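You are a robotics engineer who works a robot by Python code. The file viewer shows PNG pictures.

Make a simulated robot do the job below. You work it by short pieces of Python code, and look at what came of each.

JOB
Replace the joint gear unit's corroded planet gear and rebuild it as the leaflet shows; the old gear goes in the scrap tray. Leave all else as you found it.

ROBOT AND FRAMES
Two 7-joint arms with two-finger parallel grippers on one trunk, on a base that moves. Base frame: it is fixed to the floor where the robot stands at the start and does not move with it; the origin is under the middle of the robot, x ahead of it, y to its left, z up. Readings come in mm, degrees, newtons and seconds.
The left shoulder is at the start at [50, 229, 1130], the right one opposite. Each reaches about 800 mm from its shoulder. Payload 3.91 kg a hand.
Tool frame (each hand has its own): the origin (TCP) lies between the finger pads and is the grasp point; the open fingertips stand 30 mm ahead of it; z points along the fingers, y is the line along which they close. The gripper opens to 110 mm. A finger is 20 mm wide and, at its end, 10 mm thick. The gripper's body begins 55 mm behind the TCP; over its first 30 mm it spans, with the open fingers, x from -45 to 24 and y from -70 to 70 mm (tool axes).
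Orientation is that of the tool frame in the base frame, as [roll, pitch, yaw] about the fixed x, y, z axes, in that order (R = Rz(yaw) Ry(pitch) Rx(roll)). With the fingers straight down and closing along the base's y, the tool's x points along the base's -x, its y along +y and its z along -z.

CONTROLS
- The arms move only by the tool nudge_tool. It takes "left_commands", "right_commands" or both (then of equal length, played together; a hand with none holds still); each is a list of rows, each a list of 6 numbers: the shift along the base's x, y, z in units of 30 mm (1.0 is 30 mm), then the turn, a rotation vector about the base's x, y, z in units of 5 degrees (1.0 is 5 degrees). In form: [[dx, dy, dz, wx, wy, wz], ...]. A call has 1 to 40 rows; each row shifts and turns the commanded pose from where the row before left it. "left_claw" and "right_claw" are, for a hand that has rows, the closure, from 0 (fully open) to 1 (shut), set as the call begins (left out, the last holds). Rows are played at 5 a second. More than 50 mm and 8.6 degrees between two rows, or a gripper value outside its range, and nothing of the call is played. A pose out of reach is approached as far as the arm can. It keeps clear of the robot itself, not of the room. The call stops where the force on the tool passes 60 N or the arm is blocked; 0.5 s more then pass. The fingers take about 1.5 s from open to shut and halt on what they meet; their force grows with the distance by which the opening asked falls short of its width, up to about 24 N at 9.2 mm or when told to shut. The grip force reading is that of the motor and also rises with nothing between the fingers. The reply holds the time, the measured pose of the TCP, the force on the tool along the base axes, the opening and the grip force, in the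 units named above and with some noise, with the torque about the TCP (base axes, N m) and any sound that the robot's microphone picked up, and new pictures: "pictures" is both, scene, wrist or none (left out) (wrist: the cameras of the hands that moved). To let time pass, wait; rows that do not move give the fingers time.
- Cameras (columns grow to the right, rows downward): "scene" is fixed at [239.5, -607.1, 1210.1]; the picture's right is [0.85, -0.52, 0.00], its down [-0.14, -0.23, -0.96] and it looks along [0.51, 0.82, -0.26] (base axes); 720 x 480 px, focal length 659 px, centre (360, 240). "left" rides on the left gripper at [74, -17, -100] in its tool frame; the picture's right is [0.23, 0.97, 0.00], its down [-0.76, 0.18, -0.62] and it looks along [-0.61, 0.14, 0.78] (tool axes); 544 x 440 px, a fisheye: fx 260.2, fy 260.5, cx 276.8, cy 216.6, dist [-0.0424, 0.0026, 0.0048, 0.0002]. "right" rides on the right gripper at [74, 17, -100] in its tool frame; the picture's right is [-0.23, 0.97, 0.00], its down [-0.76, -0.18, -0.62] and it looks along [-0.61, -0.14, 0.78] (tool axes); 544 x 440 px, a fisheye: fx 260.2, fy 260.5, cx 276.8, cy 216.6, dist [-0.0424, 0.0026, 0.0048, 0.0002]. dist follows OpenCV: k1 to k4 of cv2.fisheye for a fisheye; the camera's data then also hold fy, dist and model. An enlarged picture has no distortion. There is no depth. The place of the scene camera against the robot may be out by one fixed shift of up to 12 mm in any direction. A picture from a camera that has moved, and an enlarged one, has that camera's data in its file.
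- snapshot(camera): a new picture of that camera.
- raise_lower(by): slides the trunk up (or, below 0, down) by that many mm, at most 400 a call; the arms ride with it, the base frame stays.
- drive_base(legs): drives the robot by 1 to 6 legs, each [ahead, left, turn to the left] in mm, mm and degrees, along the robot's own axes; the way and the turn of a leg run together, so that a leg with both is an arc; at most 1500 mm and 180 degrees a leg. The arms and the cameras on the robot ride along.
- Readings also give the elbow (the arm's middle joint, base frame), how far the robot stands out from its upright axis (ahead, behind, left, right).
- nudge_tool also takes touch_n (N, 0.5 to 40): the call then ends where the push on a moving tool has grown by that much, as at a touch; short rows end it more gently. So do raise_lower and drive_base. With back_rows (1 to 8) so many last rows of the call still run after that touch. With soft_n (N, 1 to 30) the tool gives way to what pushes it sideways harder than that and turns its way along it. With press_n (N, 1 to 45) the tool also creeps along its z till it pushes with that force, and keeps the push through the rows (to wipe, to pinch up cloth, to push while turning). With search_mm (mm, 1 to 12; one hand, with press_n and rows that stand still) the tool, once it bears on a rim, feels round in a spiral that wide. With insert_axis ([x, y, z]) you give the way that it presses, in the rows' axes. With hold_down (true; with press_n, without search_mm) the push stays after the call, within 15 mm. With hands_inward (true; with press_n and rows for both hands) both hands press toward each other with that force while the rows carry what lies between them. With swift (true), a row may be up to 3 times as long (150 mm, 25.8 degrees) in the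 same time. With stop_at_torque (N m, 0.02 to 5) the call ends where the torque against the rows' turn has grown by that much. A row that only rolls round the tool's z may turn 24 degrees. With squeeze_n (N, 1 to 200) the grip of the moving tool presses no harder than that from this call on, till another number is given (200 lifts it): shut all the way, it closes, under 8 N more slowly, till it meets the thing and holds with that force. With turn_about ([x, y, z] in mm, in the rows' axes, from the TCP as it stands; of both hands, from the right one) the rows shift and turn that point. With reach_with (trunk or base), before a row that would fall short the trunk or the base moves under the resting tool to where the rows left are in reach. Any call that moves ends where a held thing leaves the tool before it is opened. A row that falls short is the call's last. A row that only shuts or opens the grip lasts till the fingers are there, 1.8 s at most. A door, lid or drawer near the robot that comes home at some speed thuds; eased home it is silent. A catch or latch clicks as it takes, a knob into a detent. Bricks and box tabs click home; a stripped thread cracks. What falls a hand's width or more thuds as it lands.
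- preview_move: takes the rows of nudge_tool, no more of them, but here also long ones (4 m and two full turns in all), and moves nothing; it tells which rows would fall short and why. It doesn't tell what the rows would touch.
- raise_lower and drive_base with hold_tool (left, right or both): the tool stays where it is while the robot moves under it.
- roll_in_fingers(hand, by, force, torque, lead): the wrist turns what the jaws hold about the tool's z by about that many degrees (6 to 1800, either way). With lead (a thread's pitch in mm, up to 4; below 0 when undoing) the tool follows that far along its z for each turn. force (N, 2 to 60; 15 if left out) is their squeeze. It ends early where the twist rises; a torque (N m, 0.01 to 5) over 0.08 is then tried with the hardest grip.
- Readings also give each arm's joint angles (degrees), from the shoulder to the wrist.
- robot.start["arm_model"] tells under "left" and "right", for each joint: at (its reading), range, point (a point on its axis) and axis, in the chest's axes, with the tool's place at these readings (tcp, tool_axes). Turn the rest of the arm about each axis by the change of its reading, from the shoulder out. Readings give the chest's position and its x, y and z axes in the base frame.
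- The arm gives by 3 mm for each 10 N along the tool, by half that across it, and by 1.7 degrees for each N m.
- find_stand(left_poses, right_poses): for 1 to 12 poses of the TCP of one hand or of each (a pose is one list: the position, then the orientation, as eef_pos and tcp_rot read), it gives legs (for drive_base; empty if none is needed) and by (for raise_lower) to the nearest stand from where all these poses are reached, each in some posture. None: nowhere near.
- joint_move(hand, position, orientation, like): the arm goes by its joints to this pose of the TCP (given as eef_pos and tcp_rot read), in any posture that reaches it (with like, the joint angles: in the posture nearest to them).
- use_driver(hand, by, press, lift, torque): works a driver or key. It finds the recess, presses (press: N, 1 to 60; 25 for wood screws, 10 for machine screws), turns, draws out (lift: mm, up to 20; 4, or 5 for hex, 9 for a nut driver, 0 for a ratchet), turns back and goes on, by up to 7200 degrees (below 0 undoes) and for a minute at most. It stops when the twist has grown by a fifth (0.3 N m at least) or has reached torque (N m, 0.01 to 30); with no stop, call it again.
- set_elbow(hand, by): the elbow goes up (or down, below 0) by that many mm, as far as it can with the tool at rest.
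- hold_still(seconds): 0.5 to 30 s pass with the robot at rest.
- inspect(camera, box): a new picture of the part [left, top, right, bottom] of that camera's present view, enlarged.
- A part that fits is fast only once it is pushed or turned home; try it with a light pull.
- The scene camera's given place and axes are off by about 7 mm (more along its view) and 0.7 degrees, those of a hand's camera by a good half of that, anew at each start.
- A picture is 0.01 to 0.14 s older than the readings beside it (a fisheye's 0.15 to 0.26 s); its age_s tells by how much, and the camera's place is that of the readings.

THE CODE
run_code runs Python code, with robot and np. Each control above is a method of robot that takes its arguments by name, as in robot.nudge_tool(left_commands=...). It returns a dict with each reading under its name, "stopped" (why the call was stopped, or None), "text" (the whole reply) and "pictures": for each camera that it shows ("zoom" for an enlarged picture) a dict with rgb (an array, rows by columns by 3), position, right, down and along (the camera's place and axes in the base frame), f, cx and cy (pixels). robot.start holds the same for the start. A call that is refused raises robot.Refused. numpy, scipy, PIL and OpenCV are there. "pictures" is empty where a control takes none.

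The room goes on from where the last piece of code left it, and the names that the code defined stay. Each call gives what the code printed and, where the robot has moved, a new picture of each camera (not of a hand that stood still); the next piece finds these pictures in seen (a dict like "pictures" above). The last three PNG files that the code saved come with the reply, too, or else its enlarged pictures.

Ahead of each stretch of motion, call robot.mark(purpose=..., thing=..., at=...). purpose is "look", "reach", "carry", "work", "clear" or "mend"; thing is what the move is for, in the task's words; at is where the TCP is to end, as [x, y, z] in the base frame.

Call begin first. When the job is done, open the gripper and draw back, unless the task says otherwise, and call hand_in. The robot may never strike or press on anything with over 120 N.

Request:
begin()

```text
The code runs in /workdir/runs/start0.
time: 0.0
left_eef_pos: [400.3, 221.8, 1072.3]
left_tcp_rot: [-179.9, 0.0, -180.0]
left_wrist_force: [-0.4, 0.0, -0.3]
left_wrist_torque: [-0.01, 0.01, -0.01]
left_width: 110.1
left_finger_force: 0.1
left_joint angles: [101.7, 53.2, -78.9, 112.0, -75.4, 106.0, -118.3]
left_elbow: [247.3, 462.7, 1173.2]
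right_eef_pos: [406.0, -95.1, 1089.9]
right_tcp_rot: [-180.0, 0.0, -180.0]
right_wrist_force: [-0.1, 0.0, -0.1]
right_wrist_torque: [-0.01, 0.04, -0.03]
right_width: 110.0
right_finger_force: 0.0
right_joint angles: [110.5, 31.5, -87.0, 103.6, -69.6, 98.9, -105.8]
right_elbow: [303.9, -374.0, 1225.3]
trunk travel left (down, up): [-350.0, 153.0]
robot x, y, heading: [0.2, -0.9, 0.1]
stands out: [451.0, 295.0, 530.0, 431.0]
chest position: [0.7, 0.5, 1129.6]
chest axes: [[1.0, 0.0, 0.0], [0.0, 1.0, 0.0], [0.0, 0.0, 1.0]]
at 0 s; pictures: scene, right, left
```

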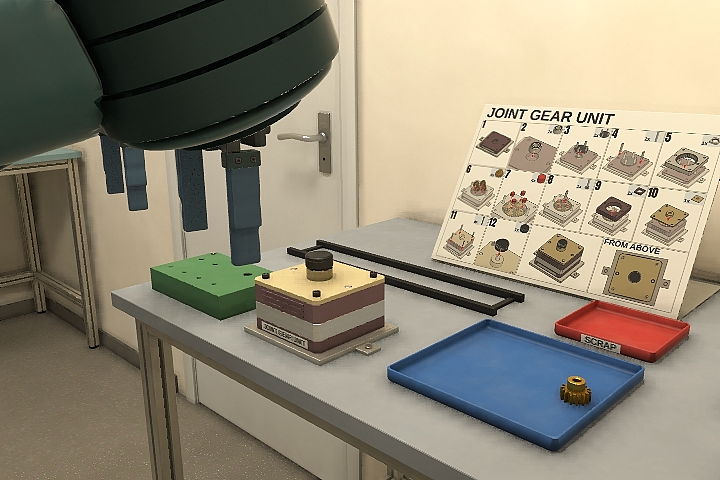

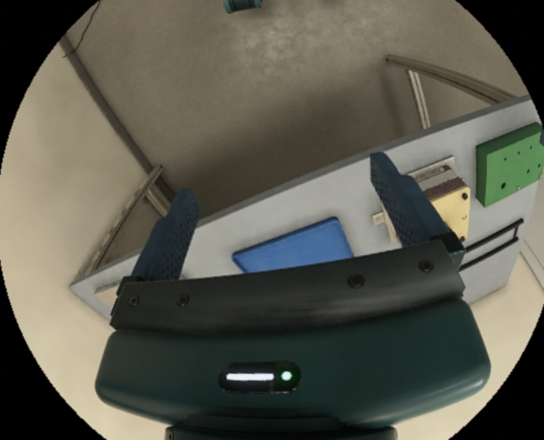

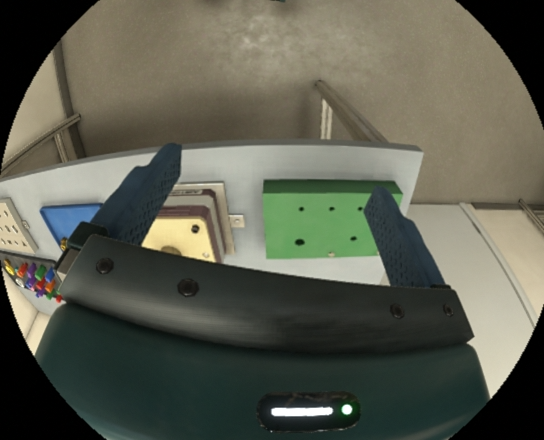

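```python
import cv2, json
from PIL import Image
def save(pic,name):
    Image.fromarray(np.asarray(pic['rgb']).astype(np.uint8)).save(name)
r=robot.inspect(camera='scene',box=[430,95,720,325])
save(r['pictures']['zoom'],'z1.png')
print(r['text'])
print({k:(v if k!='rgb' else v.shape) for k,v in r['pictures']['zoom'].items()})
print(robot.start.keys())
print(robot.start['arm_model'])
for k,p in robot.start['pictures'].items():
    print(k,{kk:(v if kk!='rgb' else v.shape) for kk,v in p.items()})
```

```text
2.09 times; it has an f, cx and cy of its own
{'position': array([ 239.5, -607.1, 1210.1]), 'right': array([ 0.8514, -0.5245,  0.    ]), 'down': array([-0.1386, -0.225 , -0.9645]), 'along': array([ 0.5058,  0.8212, -0.2643]), 'f': 1376.1, 'cx': -31.3, 'cy': 302.6, 'age_s': 0.11, 'rgb': (480, 720, 3)}
dict_keys(['stopped', 'text', 'time', 'left_eef_pos', 'left_tcp_rot', 'left_wrist_force', 'left_wrist_torque', 'left_width', 'left_finger_force', 'left_joint angles', 'left_elbow', 'right_eef_pos', 'right_tcp_rot', 'right_wrist_force', 'right_wrist_torque', 'right_width', 'right_finger_force', 'right_joint angles', 'right_elbow', 'trunk travel left (down, up)', 'robot x, y, heading', 'stands out', 'chest position', 'chest axes', 'pictures', 'arm_model'])
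{'left': {'at': [101.73, 53.17, -78.94, 112.04, -75.38, 106.0, -118.33], 'range': [[-66.0, 170.0], [-23.0, 147.0], [-147.0, 147.0], [2.0, 144.0], [-164.0, 164.0], [-115.0, 115.0], [-172.0, 172.0]], 'point': [[50.0, 164.6, 0.0], [50.0, 229.0, 0.0], [104.6, 303.4, 11.3], [246.6, 465.4, 44.7], [306.7, 394.6, 76.1], [399.9, 222.1, 132.5], [399.9, 222.1, 77.5]], 'axis': [[0.0, -1.0, 0.0], [-0.2033, 0.0, 0.9791], [-0.587, -0.8004, -0.1219], [0.3499, -0.115, -0.9297], [-0.4565, 0.8457, -0.2765], [0.8799, 0.4752, 0.0008], [-0.0011, 0.0004, 1.0]], 'slides': [False, False, False, False, False, False, False], 'tcp': [400.1, 222.0, -57.5], 'tool_axes': [[-1.0, -0.0008, -0.0011], [-0.0008, 1.0, -0.0004], [0.0011, -0.0004, -1.0]]}, 'right': {'at': [110.52, 31.48, -87.02, 103.56, -69.57, 98.9, -105.81], 'range': [[-66.0, 170.0], [-23.0, 147.0], [-147.0, 147.0], [2.0, 144.0], [-164.0, 164.0], [-115.0, 115.0], [-172.0, 172.0]], 'point': [[50.0, -164.6, 0.0], [50.0, -229.0, 0.0], [124.3, -277.6, 27.8], [307.0, -373.8, 97.3], [350.6, -288.8, 119.1], [405.7, -94.9, 150.7], [405.7, -94.9, 95.7]], 'axis': [[0.0, -1.0, 0.0], [0.3505, 0.0, -0.9365], [0.7987, -0.5221, 0.299], [-0.3754, -0.0443, 0.9258], [0.2697, 0.9504, 0.1548], [-0.962, 0.2731, -0.0001], [0.0001, 0.0, -1.0]], 'slides': [False, False, False, False, False, False, False], 'tcp': [405.7, -94.9, -39.3], 'tool_axes': [[-1.0, 0.0006, -0.0001], [0.0006, 1.0, 0.0], [0.0001, 0.0, -1.0]]}}
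scene {'position': array([ 239.5, -607.1, 1210.1]), 'right': array([ 0.8514, -0.5245,  0.    ]), 'down': array([-0.1386, -0.225 , -0.9645]), 'along': array([ 0.5058,  0.8212, -0.2643]), 'f': 659.4, 'cx': 360.0, 'cy': 240.0, 'age_s': 0.11, 'rgb': (480, 720, 3)}
right {'position': array([ 332.2,  -78.3, 1190.8]), 'right': array([ 2.271e-01,  9.739e-01, -7.000e-04]), 'down': array([ 0.7623, -0.1773,  0.6224]), 'along': array([ 0.606 , -0.1419, -0.7827]), 'f': 260.2, 'cx': 276.8, 'cy': 216.6, 'fy': 260.5, 'dist': array([-0.0424,  0.0026,  0.0048,  0.0002]), 'model': 'fisheye', 'age_s': 0.195, 'rgb': (440, 544, 3)}
left {'position': array([ 326.5,  205.4, 1171.6]), 'right': array([-2.285e-01,  9.736e-01, -9.000e-04]), 'down': array([0.7604, 0.1791, 0.6243]), 'along': array([ 0.608 ,  0.142 , -0.7812]), 'f': 260.2, 'cx': 276.8, 'cy': 216.6, 'fy': 260.5, 'dist': array([-0.0424,  0.0026,  0.0048,  0.0002]), 'model': 'fisheye', 'age_s': 0.197, 'rgb': (440, 544, 3)}
at 0 s; pictures: z1.png
```

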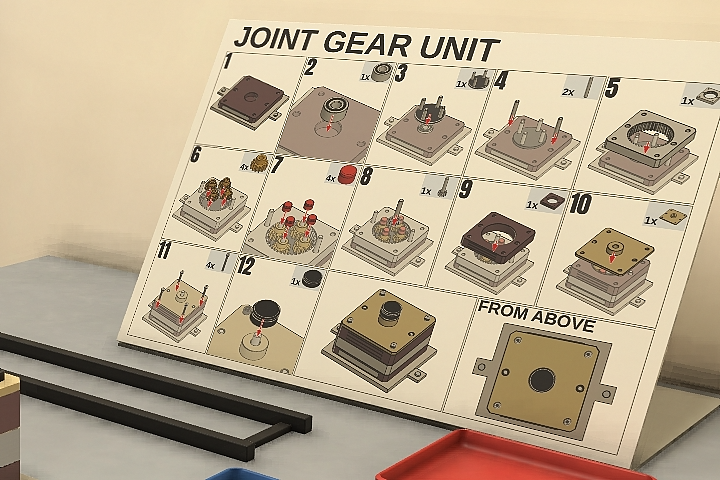

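```python
def zoom(cam,box,name):
    r=robot.inspect(camera=cam,box=box)
    save(r['pictures']['zoom'],name)
    return r['pictures']['zoom']
zoom('scene',[465,110,585,190],'z1.png')
zoom('scene',[570,120,720,220],'z2.png')
zoom('scene',[450,155,570,235],'z3.png')
```

```text
at 0 s; pictures: z1.png, z2.png, z3.png
```

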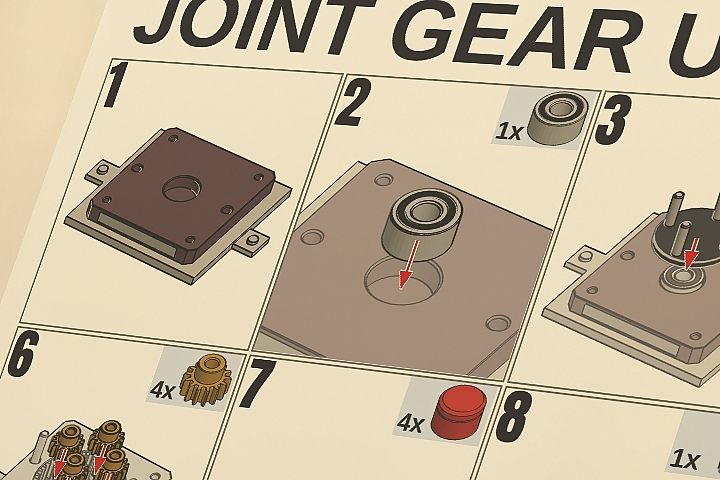

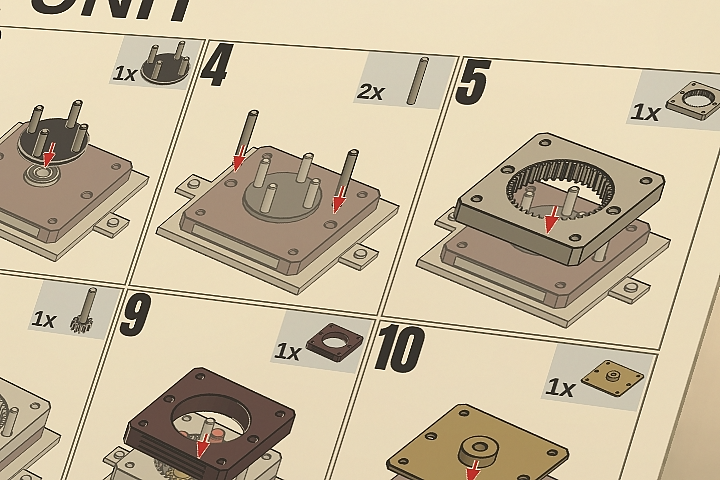

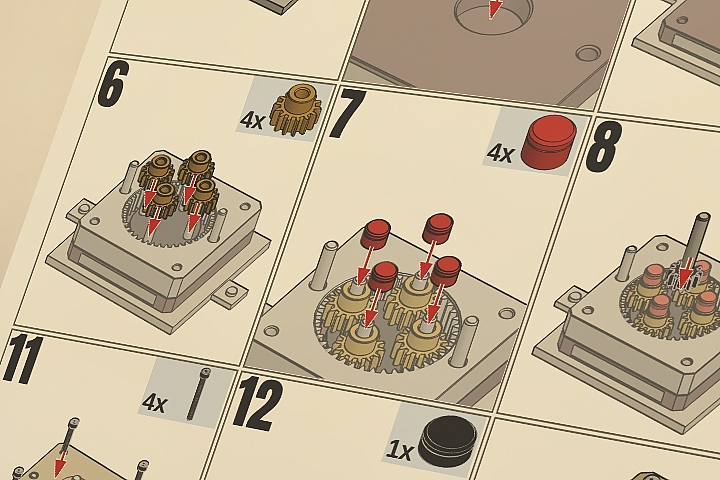

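```python
zoom('scene',[570,170,710,250],'z1.png')
zoom('scene',[435,200,555,280],'z2.png')
zoom('scene',[520,215,690,315],'z3.png')
```

```text
at 0 s; pictures: z1.png, z2.png, z3.png
```

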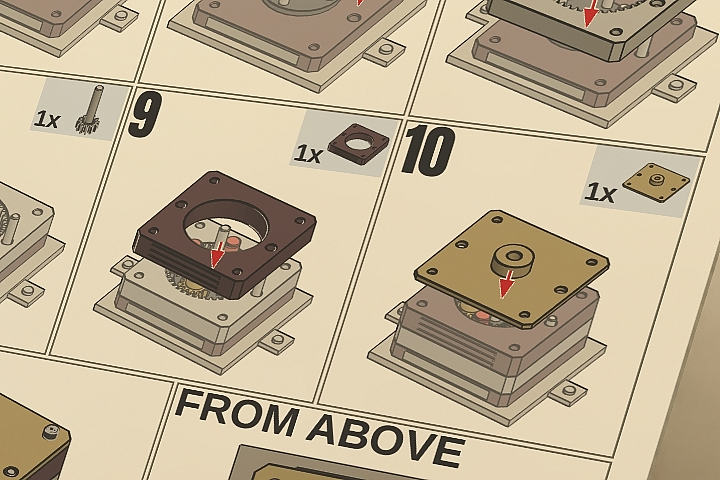

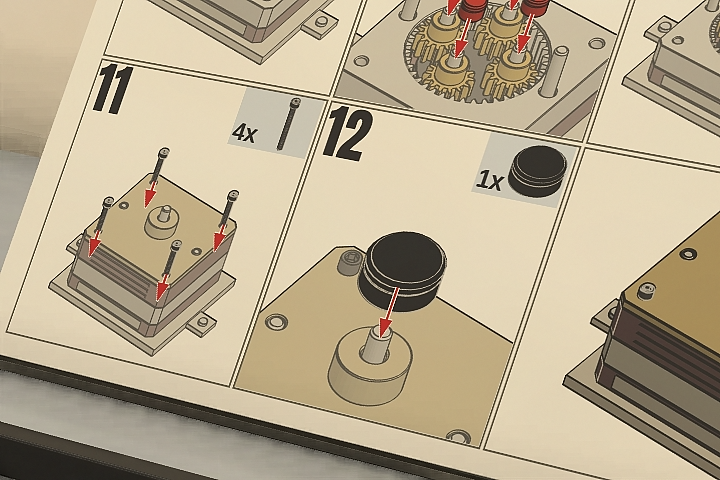

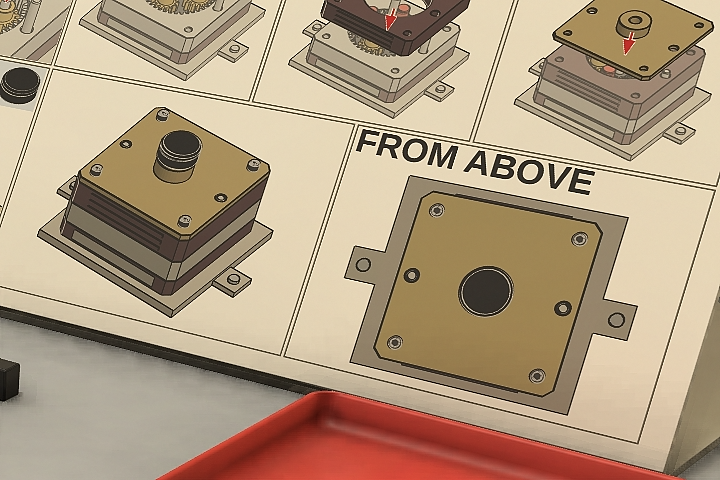

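```python
zoom('scene',[235,240,410,370],'z1.png')
zoom('scene',[140,230,290,330],'z2.png')
zoom('scene',[520,345,640,425],'z3.png')
```

```text
at 0 s; pictures: z1.png, z2.png, z3.png
```

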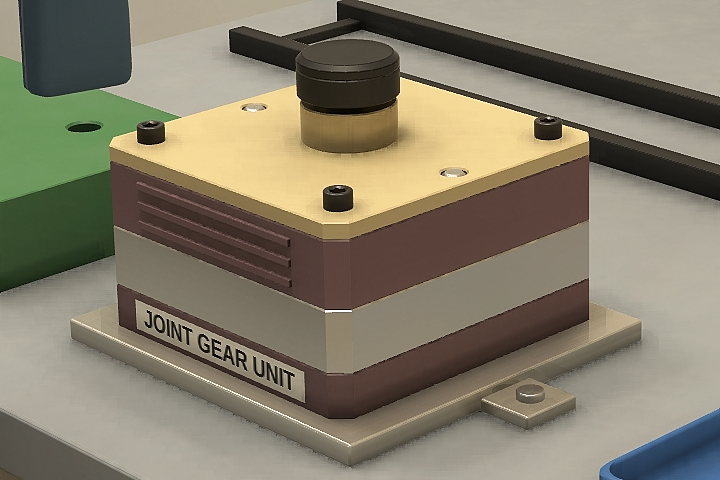

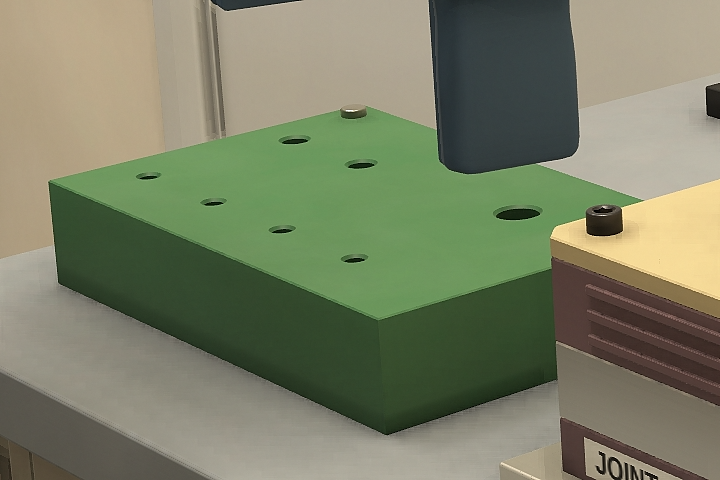

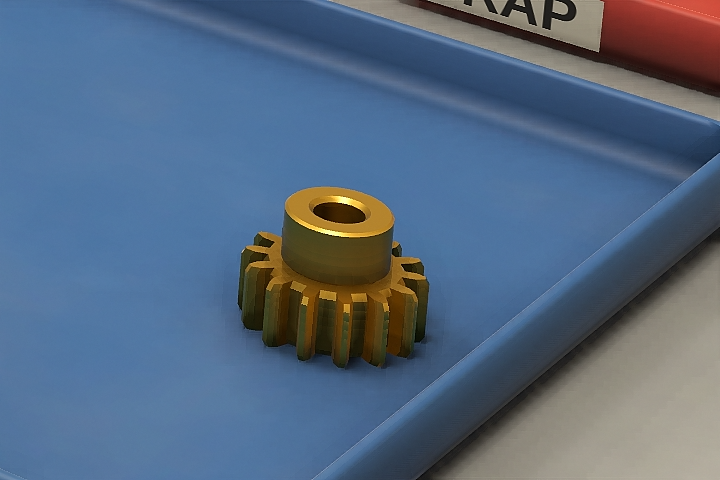

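```python
zoom('left',[0,170,140,330],'z1.png')
zoom('left',[130,150,420,290],'z2.png')
zoom('right',[340,100,544,300],'z3.png')
```

```text
at 0 s; pictures: z1.png, z2.png, z3.png
```

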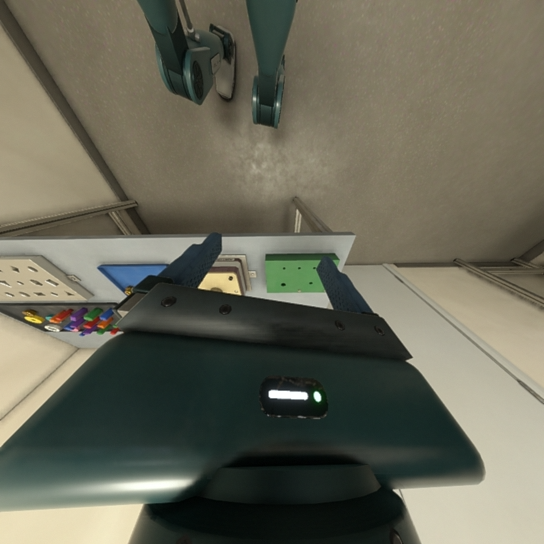

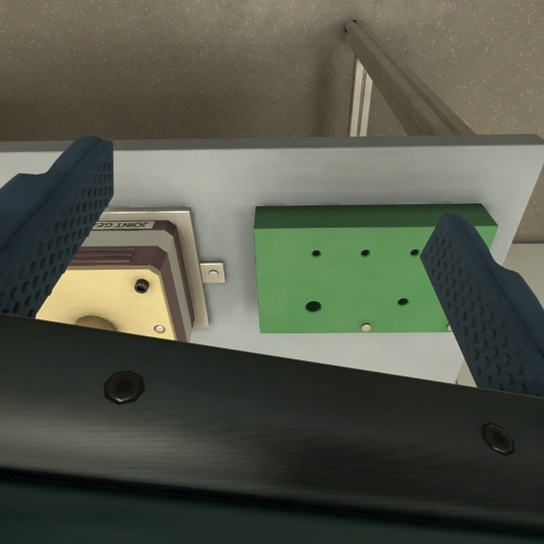

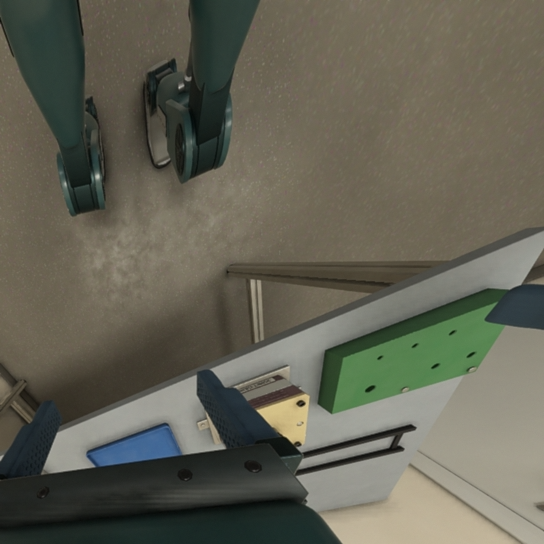

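```python
zoom('scene',[270,210,550,340],'z1.png')
zoom('right',[60,200,360,330],'z2.png')
zoom('scene',[370,280,720,480],'z3.png')
```

```text
at 0 s; pictures: z1.png, z2.png, z3.png
```

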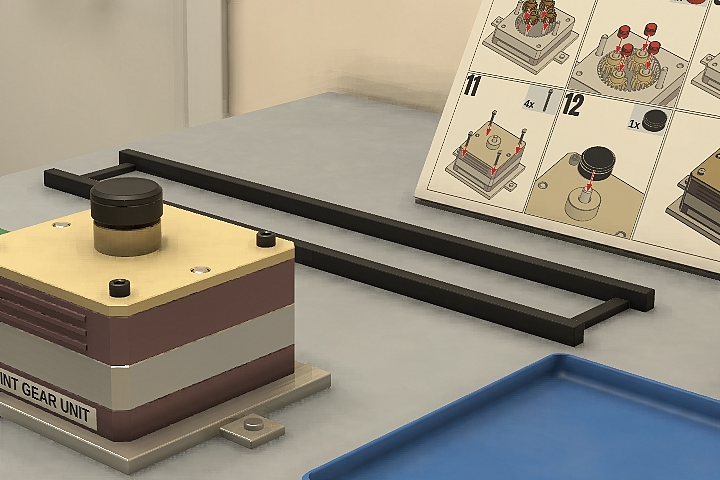

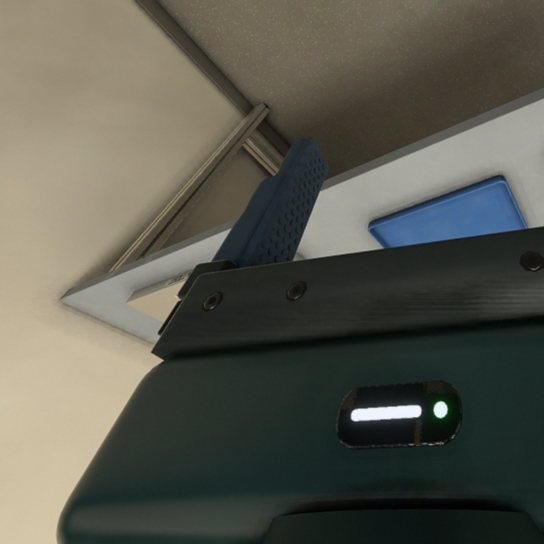

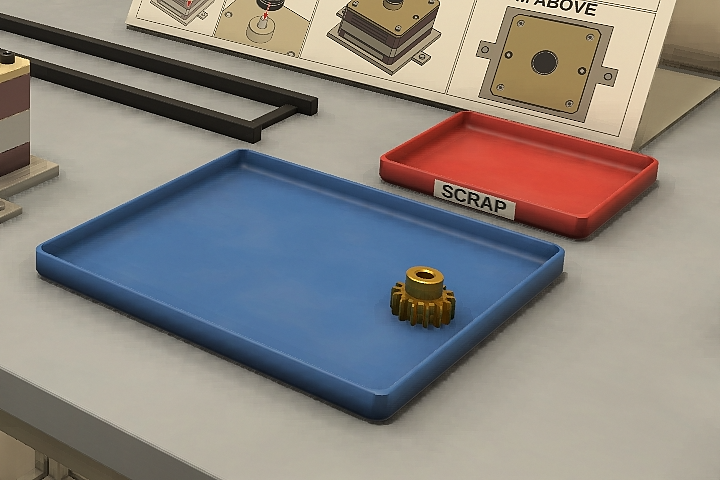

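```python
p=zoom('left',[0,195,60,255],'z1.png')
print({k:(v if k!='rgb' else v.shape) for k,v in p.items()})
p=zoom('left',[5,245,70,310],'z2.png')
p=zoom('left',[255,165,405,275],'z3.png')
print({k:(v if k!='rgb' else v.shape) for k,v in p.items()})
```

```text
{'position': array([ 326.5,  205.4, 1171.6]), 'right': array([-2.285e-01,  9.736e-01, -9.000e-04]), 'down': array([0.7604, 0.1791, 0.6243]), 'along': array([ 0.608 ,  0.142 , -0.7812]), 'f': 619.1, 'cx': 1259.0, 'cy': 233.1, 'age_s': 0.197, 'rgb': (544, 544, 3)}
{'position': array([ 326.5,  205.4, 1171.6]), 'right': array([-2.285e-01,  9.736e-01, -9.000e-04]), 'down': array([0.7604, 0.1791, 0.6243]), 'along': array([ 0.608 ,  0.142 , -0.7812]), 'f': 848.3, 'cx': 72.7, 'cy': 258.8, 'age_s': 0.197, 'rgb': (544, 544, 3)}
at 0 s; pictures: z1.png, z2.png, z3.png
```

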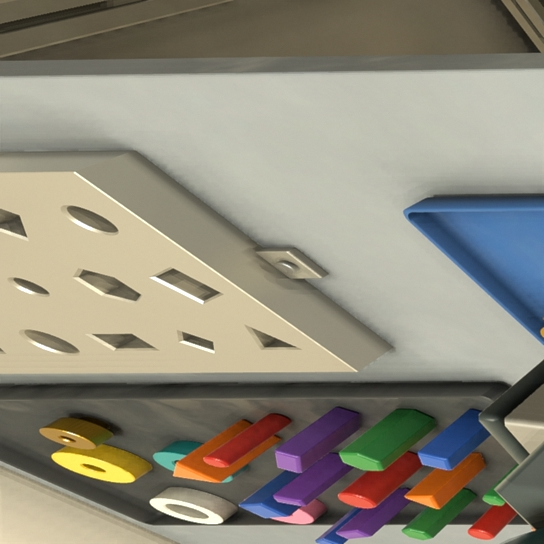

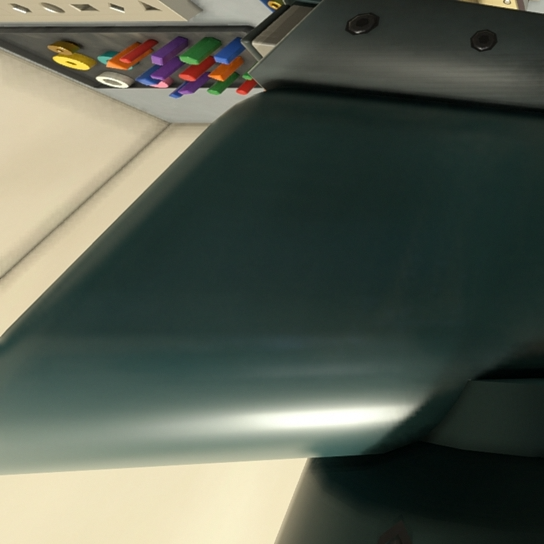

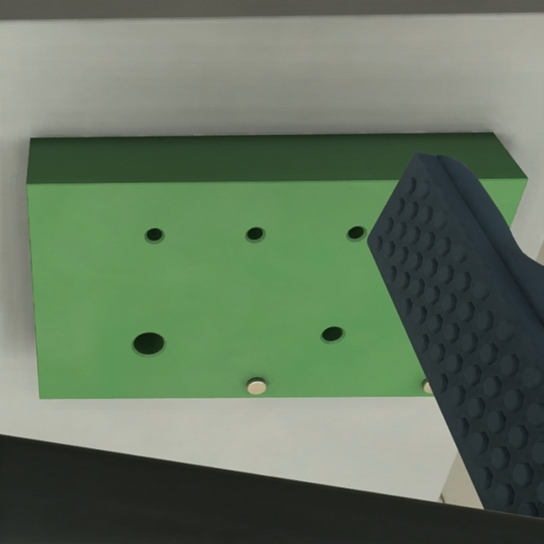

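```python
from scipy.spatial.transform import Rotation as Rot
from scipy.optimize import least_squares
def ray(p,u,v):
    if p.get('model')=='fisheye':
        K=np.array([[p['f'],0,p['cx']],[0,p['fy'],p['cy']],[0,0,1.]])
        xy=cv2.fisheye.undistortPoints(np.array([[[u,v]]],float),K,np.array(p['dist'],float))[0,0]
    else:
        xy=[(u-p['cx'])/p['f'],(v-p['cy'])/p['f']]
    d=xy[0]*np.array(p['right'])+xy[1]*np.array(p['down'])+np.array(p['along'])
    return np.array(p['position'],float),d/np.linalg.norm(d)
def onz(p,u,v,z):
    o,d=ray(p,u,v); return o+d*(z-o[2])/d[2]
def proj(p,X):
    X=np.atleast_2d(np.array(X,float))-np.array(p['position'])
    c=np.stack([X@np.array(p['right']),X@np.array(p['down']),X@np.array(p['along'])],1)
    if p.get('model')=='fisheye':
        r=np.hypot(c[:,0],c[:,1]); th=np.arctan2(r,c[:,2]); k=p['dist']
        td=th*(1+k[0]*th**2+k[1]*th**4+k[2]*th**6+k[3]*th**8)
        return np.stack([p['f']*td*c[:,0]/r+p['cx'],p['fy']*td*c[:,1]/r+p['cy']],1)
    return np.stack([p['f']*c[:,0]/c[:,2]+p['cx'],p['f']*c[:,1]/c[:,2]+p['cy']],1)
def tri(*obs):
    A=np.zeros((3,3));b=np.zeros(3);rs=[]
    for p,u,v in obs:
        o,d=ray(p,u,v);M=np.eye(3)-np.outer(d,d);A+=M;b+=M@o;rs.append((o,M))
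    X=np.linalg.solve(A,b)
    return X,[round(float(np.linalg.norm(M@(X-o))),2) for o,M in rs]
np.set_printoptions(precision=2,suppress=True,linewidth=150)
sG=zoom('scene',[140,230,290,330],'a.png')
lG=zoom('left',[255,165,405,275],'a.png')
sU=zoom('scene',[235,240,410,370],'a.png')
lU=zoom('left',[140,170,255,275],'z1.png')
rU=zoom('right',[365,145,485,260],'z2.png')
rG=zoom('right',[465,115,544,215],'z3.png')
for a,b in [((154,234),(355,258)),((255,234),(282,229)),((356,232),(213,202)),((149,343),(518,212)),((332,333),(361,163)),((27,184),(380,319)),((527,178),(49,181)),((31,138),(387,434)),((493,132),(58,284))]:
    print(tri((lG,*a),(sG,*b)))
```

```text
(array([533.2 , 287.32, 888.66]), [5.86, 5.86])
(array([523.96, 329.06, 887.84]), [5.85, 5.85])
(array([514.26, 370.68, 886.83]), [6.21, 6.21])
(array([594.29, 303.63, 888.4 ]), [5.0, 5.0])
(array([570.64, 385.57, 886.71]), [5.51, 5.51])
(array([520.32, 230.12, 889.3 ]), [5.89, 5.89])
(array([474.77, 426.43, 885.71]), [7.08, 7.08])
(array([520.09, 230.21, 853.8 ]), [6.02, 6.02])
(array([474.48, 426.18, 849.71]), [7.17, 7.17])
at 0 s; pictures: z1.png, z2.png, z3.png
```

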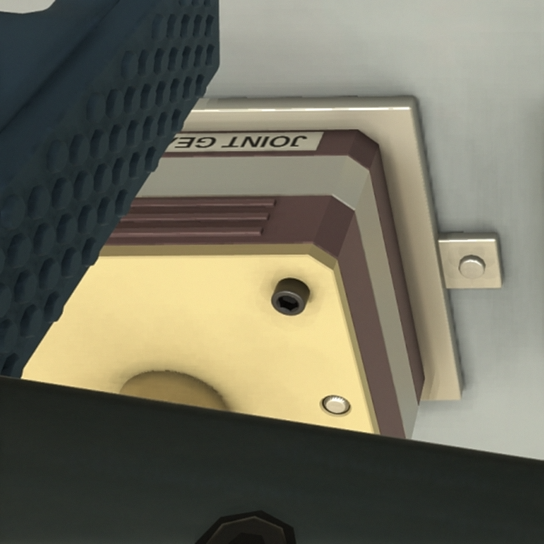

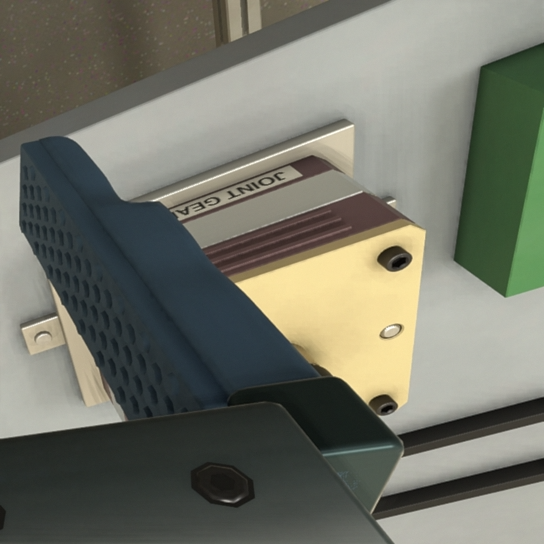

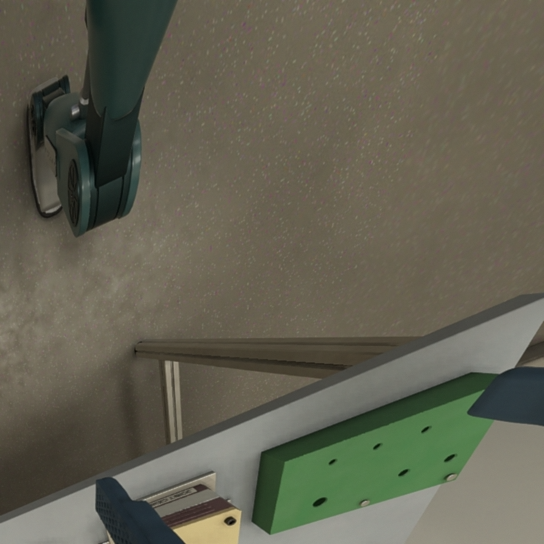

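```python
S0=robot.start['pictures']['scene']
for nm,uv in dict(trayA=(388,376),trayB=(488,328),trayC=(643,375),trayD=(555,449),scrA=(555,333),scrB=(594,308),scrC=(689,334),scrD=(653,363),railA=(288,255),railB=(317,247),railC=(524,302),railD=(496,316),gear=(575,403),leafL=(432,259),leafR=(678,319),tabl=(112,305)).items():
    print(nm,onz(S0,*uv,852))
for uv in [(351,465),(72,337),(641,338)]:
    print('base',onz(sU,*uv,852))
sF=zoom('scene',[165,130,285,275],'z1.png')
sF2=zoom('scene',[85,125,175,220],'z2.png')
for h in ['left','right']:
    P=np.array(robot.start[h+'_eef_pos']);R=Rot.from_euler('xyz',robot.start[h+'_tcp_rot'],degrees=True).as_matrix()
    for s in (1,-1):
        pts=[P+R@np.array([x,s*y,30]) for x in (-10,10) for y in (55,65)]
        print(h,s,proj(sF if h=='right' else sF2,pts).round(0).tolist())
```

```text
trayA [636.36 -25.36 852.  ]
trayB [834.1   21.01 852.  ]
trayC [ 893.12 -180.55  852.  ]
trayD [ 687.84 -233.44  852.  ]
scrA [899.68 -39.66 852.  ]
scrB [1020.79   -4.76  852.  ]
scrC [1051.29 -137.02  852.  ]
scrD [ 931.38 -166.8   852.  ]
railA [752.03 485.5  852.  ]
railB [824.91 505.55 852.  ]
railC [950.2   68.37 852.  ]
railD [874.15  48.21 852.  ]
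gear [ 773.13 -183.58  852.  ]
leafL [968.68 321.52 852.  ]
leafR [1087.76  -96.8   852.  ]
tabl [410.82 385.65 852.  ]
base [581.03  39.63 852.  ]
base [543.29 186.82 852.  ]
base [721.88  75.71 852.  ]
left 1 [[285.0, 345.0], [276.0, 339.0], [203.0, 353.0], [195.0, 347.0]]
left -1 [[390.0, 424.0], [400.0, 433.0], [299.0, 435.0], [309.0, 443.0]]
right 1 [[267.0, 338.0], [255.0, 330.0], [194.0, 348.0], [183.0, 340.0]]
right -1 [[420.0, 440.0], [436.0, 451.0], [337.0, 454.0], [352.0, 466.0]]
at 0 s; pictures: z1.png, z2.png
```

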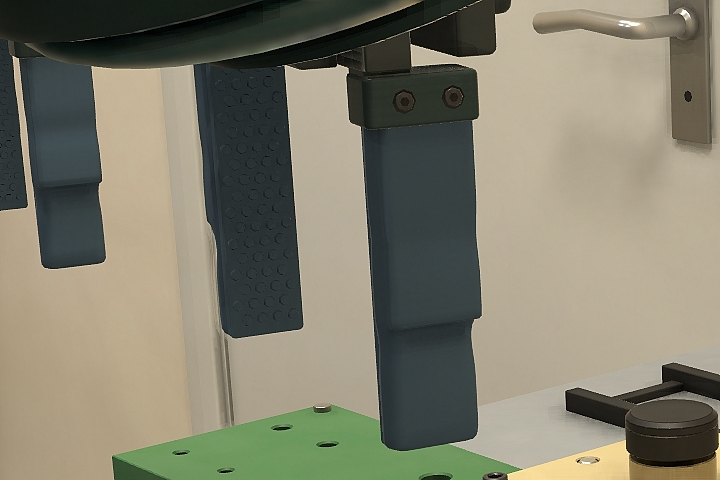

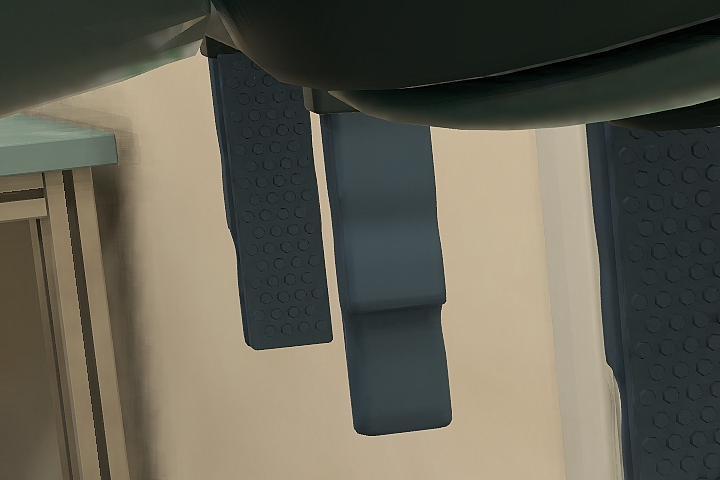

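```python
sT=zoom('scene',[250,240,390,320],'z1.png')
rG=zoom('right',[470,120,540,210],'z2.png')
rT=zoom('right',[420,165,485,250],'z3.png')
```

```text
at 0 s; pictures: z1.png, z2.png, z3.png
```

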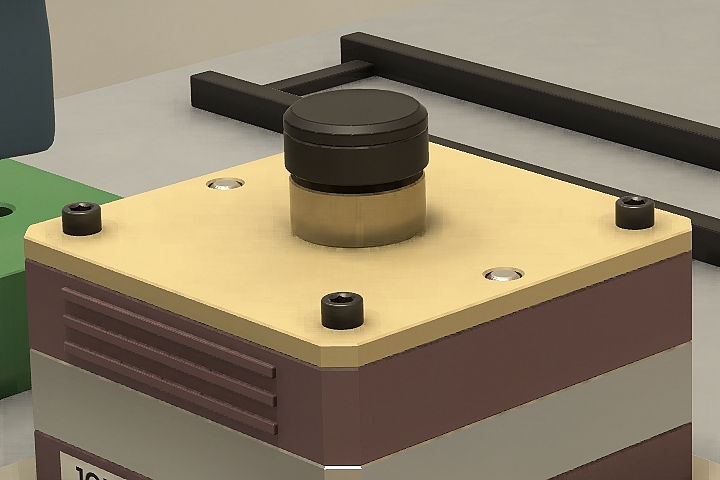

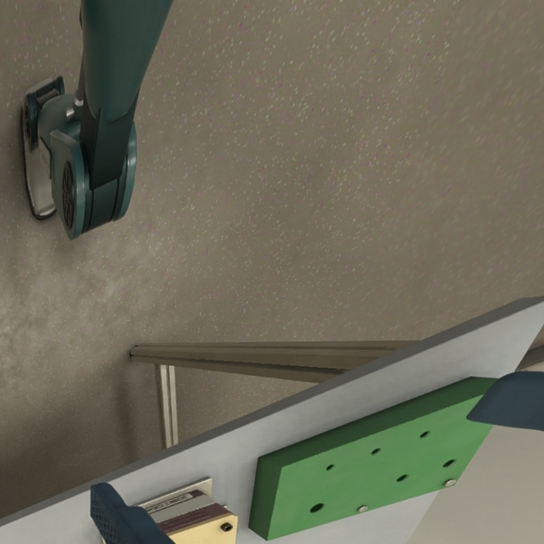

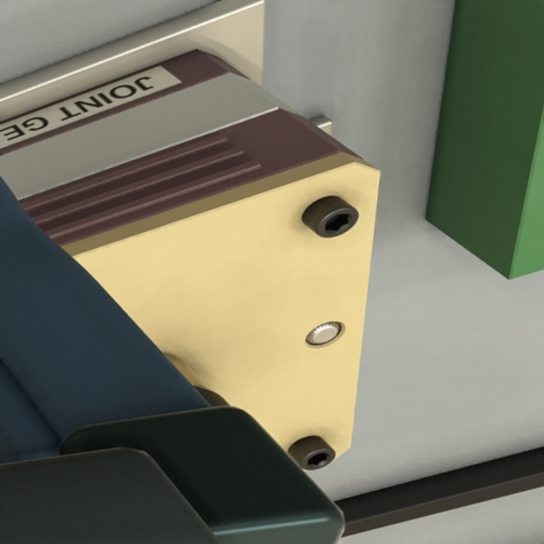

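```python
CORR={'scene':np.zeros(6),'left':np.zeros(6),'right':np.zeros(6)}
def tag(p,cam): p['cam']=cam; return p
for p in (S0,sG,sU,sF,sF2,sT): tag(p,'scene')
for p in (lG,lU): tag(p,'left')
for p in (rU,rG,rT): tag(p,'right')
def zoom(cam,box,name='a.png'):
    r=robot.inspect(camera=cam,box=[float(b) for b in box]); p=tag(r['pictures']['zoom'],cam)
    if name: save(p,name)
    return p
def C(p,c=None):
    c=CORR[p['cam']] if c is None else c
    A=np.stack([p['right'],p['down'],p['along']],1).astype(float)
    U,_,Vt=np.linalg.svd(A);A=U@Vt
    q=dict(p); q['position']=np.array(p['position'])+A@c[:3]
    B=A@Rot.from_rotvec(np.radians(c[3:6])).as_matrix()
    q['right'],q['down'],q['along']=B.T
    return q
OBS=[]  # (pic,name or xyz,u,v,sigma mm)
def toolpt(st,h,x):
    return np.array(st[h+'_eef_pos'])+Rot.from_euler('xyz',st[h+'_tcp_rot'],degrees=True).as_matrix()@np.array(x,float)
st0=robot.start
OBS+=[(sF,toolpt(st0,'right',[-10,55,30]),303,329,.7),(sF,toolpt(st0,'right',[10,55,30]),230,339,.7),
      (sF2,toolpt(st0,'left',[-10,55,30]),333,342,.7),(sF2,toolpt(st0,'left',[10,55,30]),251,351,.7)]
for n,l,s,r in [('h1',(154,234),(355,258),(330,467)),('h2',(255,234),(282,229),(375,451)),('h3',(356,232),(213,202),(424,434)),('hb',(149,343),(518,212),(317,508)),('hd1',(332,333),(361,163),(402,478)),('hd2',None,(294,140),(448,463)),('g1',(27,184),(380,319),(281,468)),('g2',(527,178),(49,181),None),('g1b',(31,138),(387,434),(258,458)),('g2b',(493,132),(58,284),(472,377)),('g3',(39,398),None,(267,540))]:
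    if l: OBS.append((lG,n,*l,.4))
    if s: OBS.append((sG,n,*s,.4))
    if r: OBS.append((rG,n,*r,.9))
OBS+=[(sT,'sNL',81,207,.3),(lU,'sNL',288,302,.3),(rT,'sNL',337,222,.3),
      (sT,'dL',225,182,.3),(lU,'dL',336,405,.3),(rT,'dL',324,333,.3),
      (sU,'bR',530,390,.3),(rU,'bR',43,339,.4),
      (sU,'pNL',71,319,.5),(lU,'pNL',414,107,.5),(rU,'pNL',353,126,.5)]
PTS={}
def bundle(extra=None,verbose=True):
    names=sorted({o[1] for o in OBS if isinstance(o[1],str)})
    x0=np.concatenate([CORR[c] for c in ('scene','left','right')]+[PTS[n] if n in PTS else tri(*[(C(o[0]),o[2],o[3]) for o in OBS if isinstance(o[1],str) and o[1]==n])[0] for n in names])
    def res(x,show=False):
        cc=dict(scene=x[:6],left=x[6:12],right=x[12:18]);P={n:x[18+3*i:21+3*i] for i,n in enumerate(names)}
        r=[cc['scene']/[8,8,10,.5,.5,.5],cc['left']/[2.5,2.5,3,.3,.3,.3],cc['right']/[2.5,2.5,3,.3,.3,.3]]
        cache={}
        for p,n,u,v,s in OBS:
            if id(p) not in cache: cache[id(p)]=C(p,cc[p['cam']])
            q=cache[id(p)];X=P[n] if isinstance(n,str) else n
            dist=np.linalg.norm(X-q['position'])
            e=(proj(q,X)[0]-[u,v])*abs((X-q['position'])@q['along'])/q['f']
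            if show and np.linalg.norm(e)>1.5*s: print('  res',p['cam'],n,e)
            r.append(e/s)
        if extra: r.append(np.atleast_1d(extra(P)))
        return np.concatenate(r)
    s=least_squares(res,x0,loss='soft_l1',f_scale=2.)
    x=s.x;res(x,verbose)
    CORR.update(scene=x[:6],left=x[6:12],right=x[12:18])
    cov=np.linalg.inv(s.jac.T@s.jac);sd=np.sqrt(np.diag(cov))
    for i,n in enumerate(names):
        PTS[n]=x[18+3*i:21+3*i]
        if verbose: print(n,PTS[n],sd[18+3*i:21+3*i])
    if verbose:
        for i,c in enumerate(('scene','left','right')): print(c,CORR[c],sd[6*i:6*i+6])
def ex(P):
    z=[P[n][2] for n in ('h1','h2','h3','hb','hd1','hd2','g1','g2','g3')]
    return np.concatenate([(np.array(z)-np.mean(z))/.3,(P['g1']-P['g1b'])[:2]/.3,(P['g2']-P['g2b'])[:2]/.3])
bundle(ex)
```

```text
res right g2b [-1.49 -1.01]
  res right g3 [-0.2   1.61]
bR [630.72  33.54 864.96] [2.57 2.24 2.33]
dL [597.33 169.56 933.94] [2.12 2.42 1.62]
g1 [510.67 229.33 893.33] [1.59 2.71 1.88]
g1b [510.62 229.43 858.02] [1.6  2.72 2.13]
g2 [463.99 415.7  893.32] [1.49 4.17 1.94]
g2b [463.87 415.87 858.05] [1.51 4.19 2.31]
g3 [627.18 258.54 893.52] [2.66 2.97 1.94]
h1 [522.28 283.92 893.52] [1.73 3.05 1.91]
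h2 [512.66 323.4  893.51] [1.7  3.33 1.92]
h3 [502.65 362.56 893.47] [1.68 3.65 1.93]
hb [581.09 299.05 893.45] [2.23 3.19 1.94]
hd1 [556.62 376.18 893.51] [2.15 3.8  1.96]
hd2 [546.38 414.33 893.51] [2.14 4.15 1.95]
pNL [524.78 175.57 864.39] [1.73 2.5  2.11]
sNL [550.16 154.52 939.89] [1.72 2.31 1.5 ]
scene [-4.38  3.61  1.57 -0.03 -0.54  0.6 ] [1.55 1.54 6.08 0.15 0.16 0.18]
left [-0.77  0.69  5.63  0.25 -0.02  0.01] [2.26 1.46 1.37 0.24 0.24 0.15]
right [-0.63 -1.73 -6.8  -0.22 -0.   -0.54] [1.94 1.52 2.15 0.21 0.2  0.15]
at 0 s; pictures: none, as the robot has not moved
```

```python
q=C(sT)
for n,uv,z in [('sNL',(81,207),939.9),('sNR',(342,298),939.9),('sFR',(634,202),939.9),('dL',(225,183),934),('dR',(503,274),934),('cNR1',(320,346),934),('cNR2',(358,346),934),('cNL',(24,236),934),('cNL2',(32,225),934),('cFR',(692,230),934),('cFR2',(690,219),934)]:
    print(n,onz(q,*uv,z))
q=C(S0);ZT=858
LAY={}
for nm,uv in dict(trayA=(388,379),trayB=(488,330),trayC=(643,380),trayD=(555,449),scrA=(555,333),scrB=(594,310),scrC=(689,336),scrD=(653,363),railA=(288,255),railB=(317,247),railC=(524,302),railD=(496,316),gear=(575,399),leafL=(432,259),leafR=(678,319),tabl=(111,292),tab2=(470,480)).items():
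    LAY[nm]=onz(q,*uv,ZT)
YAW=14.0
Rt=Rot.from_euler('z',YAW,degrees=True).as_matrix()
for k,v in {**LAY,**PTS}.items(): print(k,v,Rt.T@v)
```

```text
sNL [550.14 154.25 939.9 ]
sNR [573.83  58.13 939.9 ]
sFR [668.37  80.9  939.9 ]
dL [596.93 168.76 934.  ]
dR [621.82  66.59 934.  ]
cNR1 [562.12  46.94 934.  ]
cNR2 [569.38  42.19 934.  ]
cNL [535.75 157.41 934.  ]
cNL2 [540.82 164.42 934.  ]
cFR [678.05  69.16 934.  ]
cFR2 [682.39  76.68 934.  ]
trayA [609.75 -41.38 858.  ] [ 581.63 -187.66  858.  ]
trayB [797.85   2.61 858.  ] [ 774.78 -190.49  858.  ]
trayC [ 846.93 -196.32  858.  ] [ 774.28 -395.38  858.  ]
trayD [ 662.8  -238.78  858.  ] [ 585.35 -392.03  858.  ]
scrA [864.15 -52.16 858.  ] [ 825.86 -259.67  858.  ]
scrB [971.93 -24.88 858.  ] [ 937.04 -259.27  858.  ]
scrC [ 999.95 -151.61  858.  ] [ 933.57 -389.02  858.  ]
scrD [ 893.37 -175.67  858.  ] [ 824.33 -386.57  858.  ]
railA [725.49 466.71 858.  ] [816.85 277.33 858.  ]
railB [795.4  484.63 858.  ] [889.01 277.82 858.  ]
railC [912.32  52.3  858.  ] [ 897.88 -169.97  858.  ]
railD [840.43  33.69 858.  ] [ 823.62 -170.63  858.  ]
gear [ 750.5 -185.1  858. ] [ 683.42 -361.16  858.  ]
leafL [931.2  299.49 858.  ] [976.    65.31 858.  ]
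leafR [1040.1  -109.32  858.  ] [ 982.76 -357.7   858.  ]
tabl [405.31 436.64 858.  ] [498.91 325.62 858.  ]
tab2 [ 566.61 -232.75  858.  ] [ 493.47 -362.91  858.  ]
bR [630.72  33.54 864.96] [ 620.1  -120.04  864.96]
dL [597.33 169.56 933.94] [620.6   20.02 933.94]
g1 [510.67 229.33 893.33] [550.98  98.97 893.33]
g1b [510.62 229.43 858.02] [550.96  99.09 858.02]
g2 [463.99 415.7  893.32] [550.77 291.1  893.32]
g2b [463.87 415.87 858.05] [550.7  291.29 858.05]
g3 [627.18 258.54 893.52] [671.1   99.13 893.52]
h1 [522.28 283.92 893.52] [575.46 149.14 893.52]
h2 [512.66 323.4  893.51] [575.67 189.77 893.51]
h3 [502.65 362.56 893.47] [575.43 230.18 893.47]
hb [581.09 299.05 893.45] [636.17 149.58 893.45]
hd1 [556.62 376.18 893.51] [631.1  230.35 893.51]
hd2 [546.38 414.33 893.51] [630.39 269.84 893.51]
pNL [524.78 175.57 864.39] [551.67  43.4  864.39]
sNL [550.16 154.52 939.89] [571.2   16.84 939.89]
at 0 s; pictures: none, as the robot has not moved
```

```python
sGear=zoom('scene',[520,345,640,425],None)
sRL=zoom('scene',[270,220,390,300],None)
sRR=zoom('scene',[440,260,560,340],None)
sScr=zoom('scene',[545,285,705,385],None)
def W(u,v,z): return Rt@np.array([u,v,z],float)
def T(X): return Rt.T@np.array(X,float)
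def pose(u,v,z,a=0): return list(W(u,v,z))+[180,0,180+YAW+a]
Lp=[pose(571,-82,970),pose(669,-82,1070),pose(575,149,1050),pose(575,270,950),pose(857,200,915),pose(857,50,915)]
Rp=[pose(620,-33,980),pose(620,-33,1070),pose(683,-361,900),pose(865,-320,905),pose(640,-250,900)]
r=robot.find_stand(left_poses=Lp,right_poses=Rp);print(r['text'])
# leaflet rectified: proportions of inner parts
zoom('scene',[520,175,600,228],'z1.png');zoom('scene',[485,170,565,228],'z2.png');zoom('scene',[580,180,650,235],'z3.png')
```

```text
legs: [[300.0, 0.0, 0.0], [0.0, 0.0, 15.0]]
by: 0.0
at 0 s; pictures: scene, z1.png, z2.png, z3.png
```

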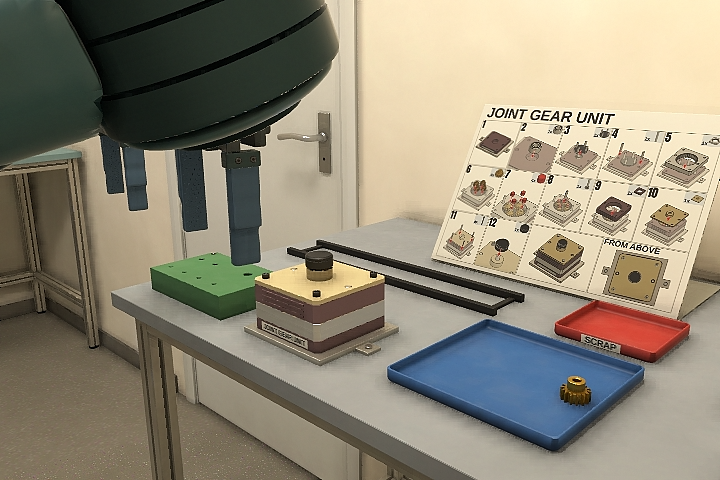

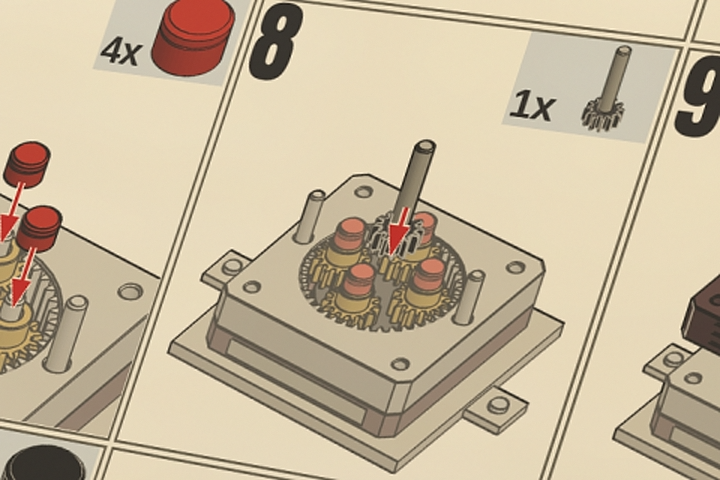

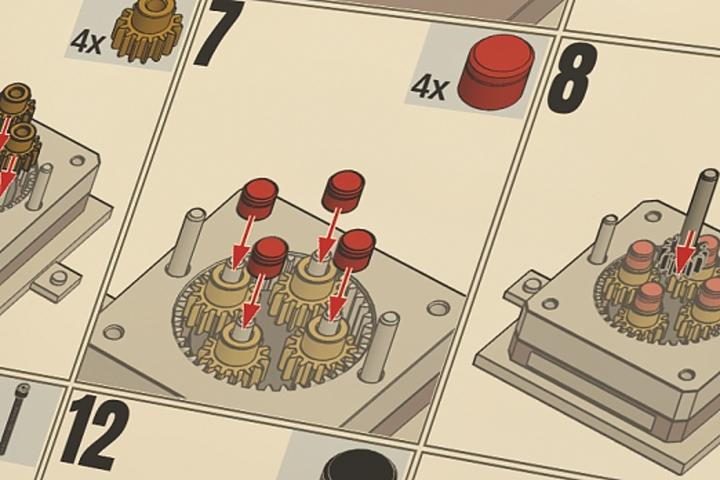

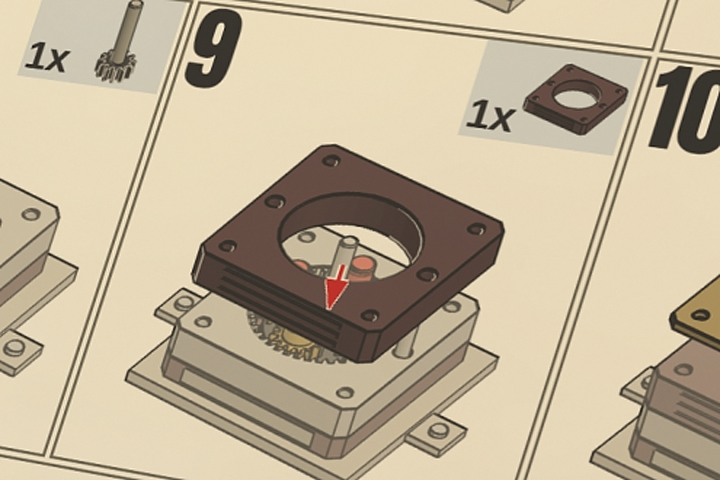

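```python
robot.mark(purpose='reach',thing='joint gear unit',at=[666.,60.,1090.])
r=robot.drive_base(legs=[[275,24,14]])
print(r['text'])
ST=r
```

```text
time: 2.2
left_eef_pos: [602.6, 372.9, 1073.6]
left_tcp_rot: [180.0, 0.1, -165.7]
left_wrist_force: [-0.1, 0.0, -0.3]
left_wrist_torque: [0.0, 0.03, -0.04]
left_width: 110.1
left_finger_force: 0.1
left_joint angles: [101.7, 53.2, -78.9, 112.0, -75.4, 106.0, -118.3]
left_elbow: [390.5, 568.7, 1173.3]
right_eef_pos: [685.0, 66.7, 1090.3]
right_tcp_rot: [-179.9, 0.0, -165.6]
right_wrist_force: [0.4, -0.3, -0.4]
right_wrist_torque: [0.04, 0.0, -0.01]
right_width: 110.0
right_finger_force: 0.0
right_joint angles: [110.5, 31.5, -87.0, 103.6, -69.6, 98.9, -105.8]
right_elbow: [656.1, -227.4, 1229.9]
trunk travel left (down, up): [-350.0, 153.0]
robot x, y, heading: [268.8, 52.2, 14.4]
stands out: [451.0, 295.0, 530.0, 431.0]
chest position: [269.6, 58.1, 1130.2]
chest axes: [[0.9686, 0.2486, -0.0002], [-0.2486, 0.9686, 0.0], [0.0002, 0.0001, 1.0]]
at 2 s; pictures: scene, right, left
```

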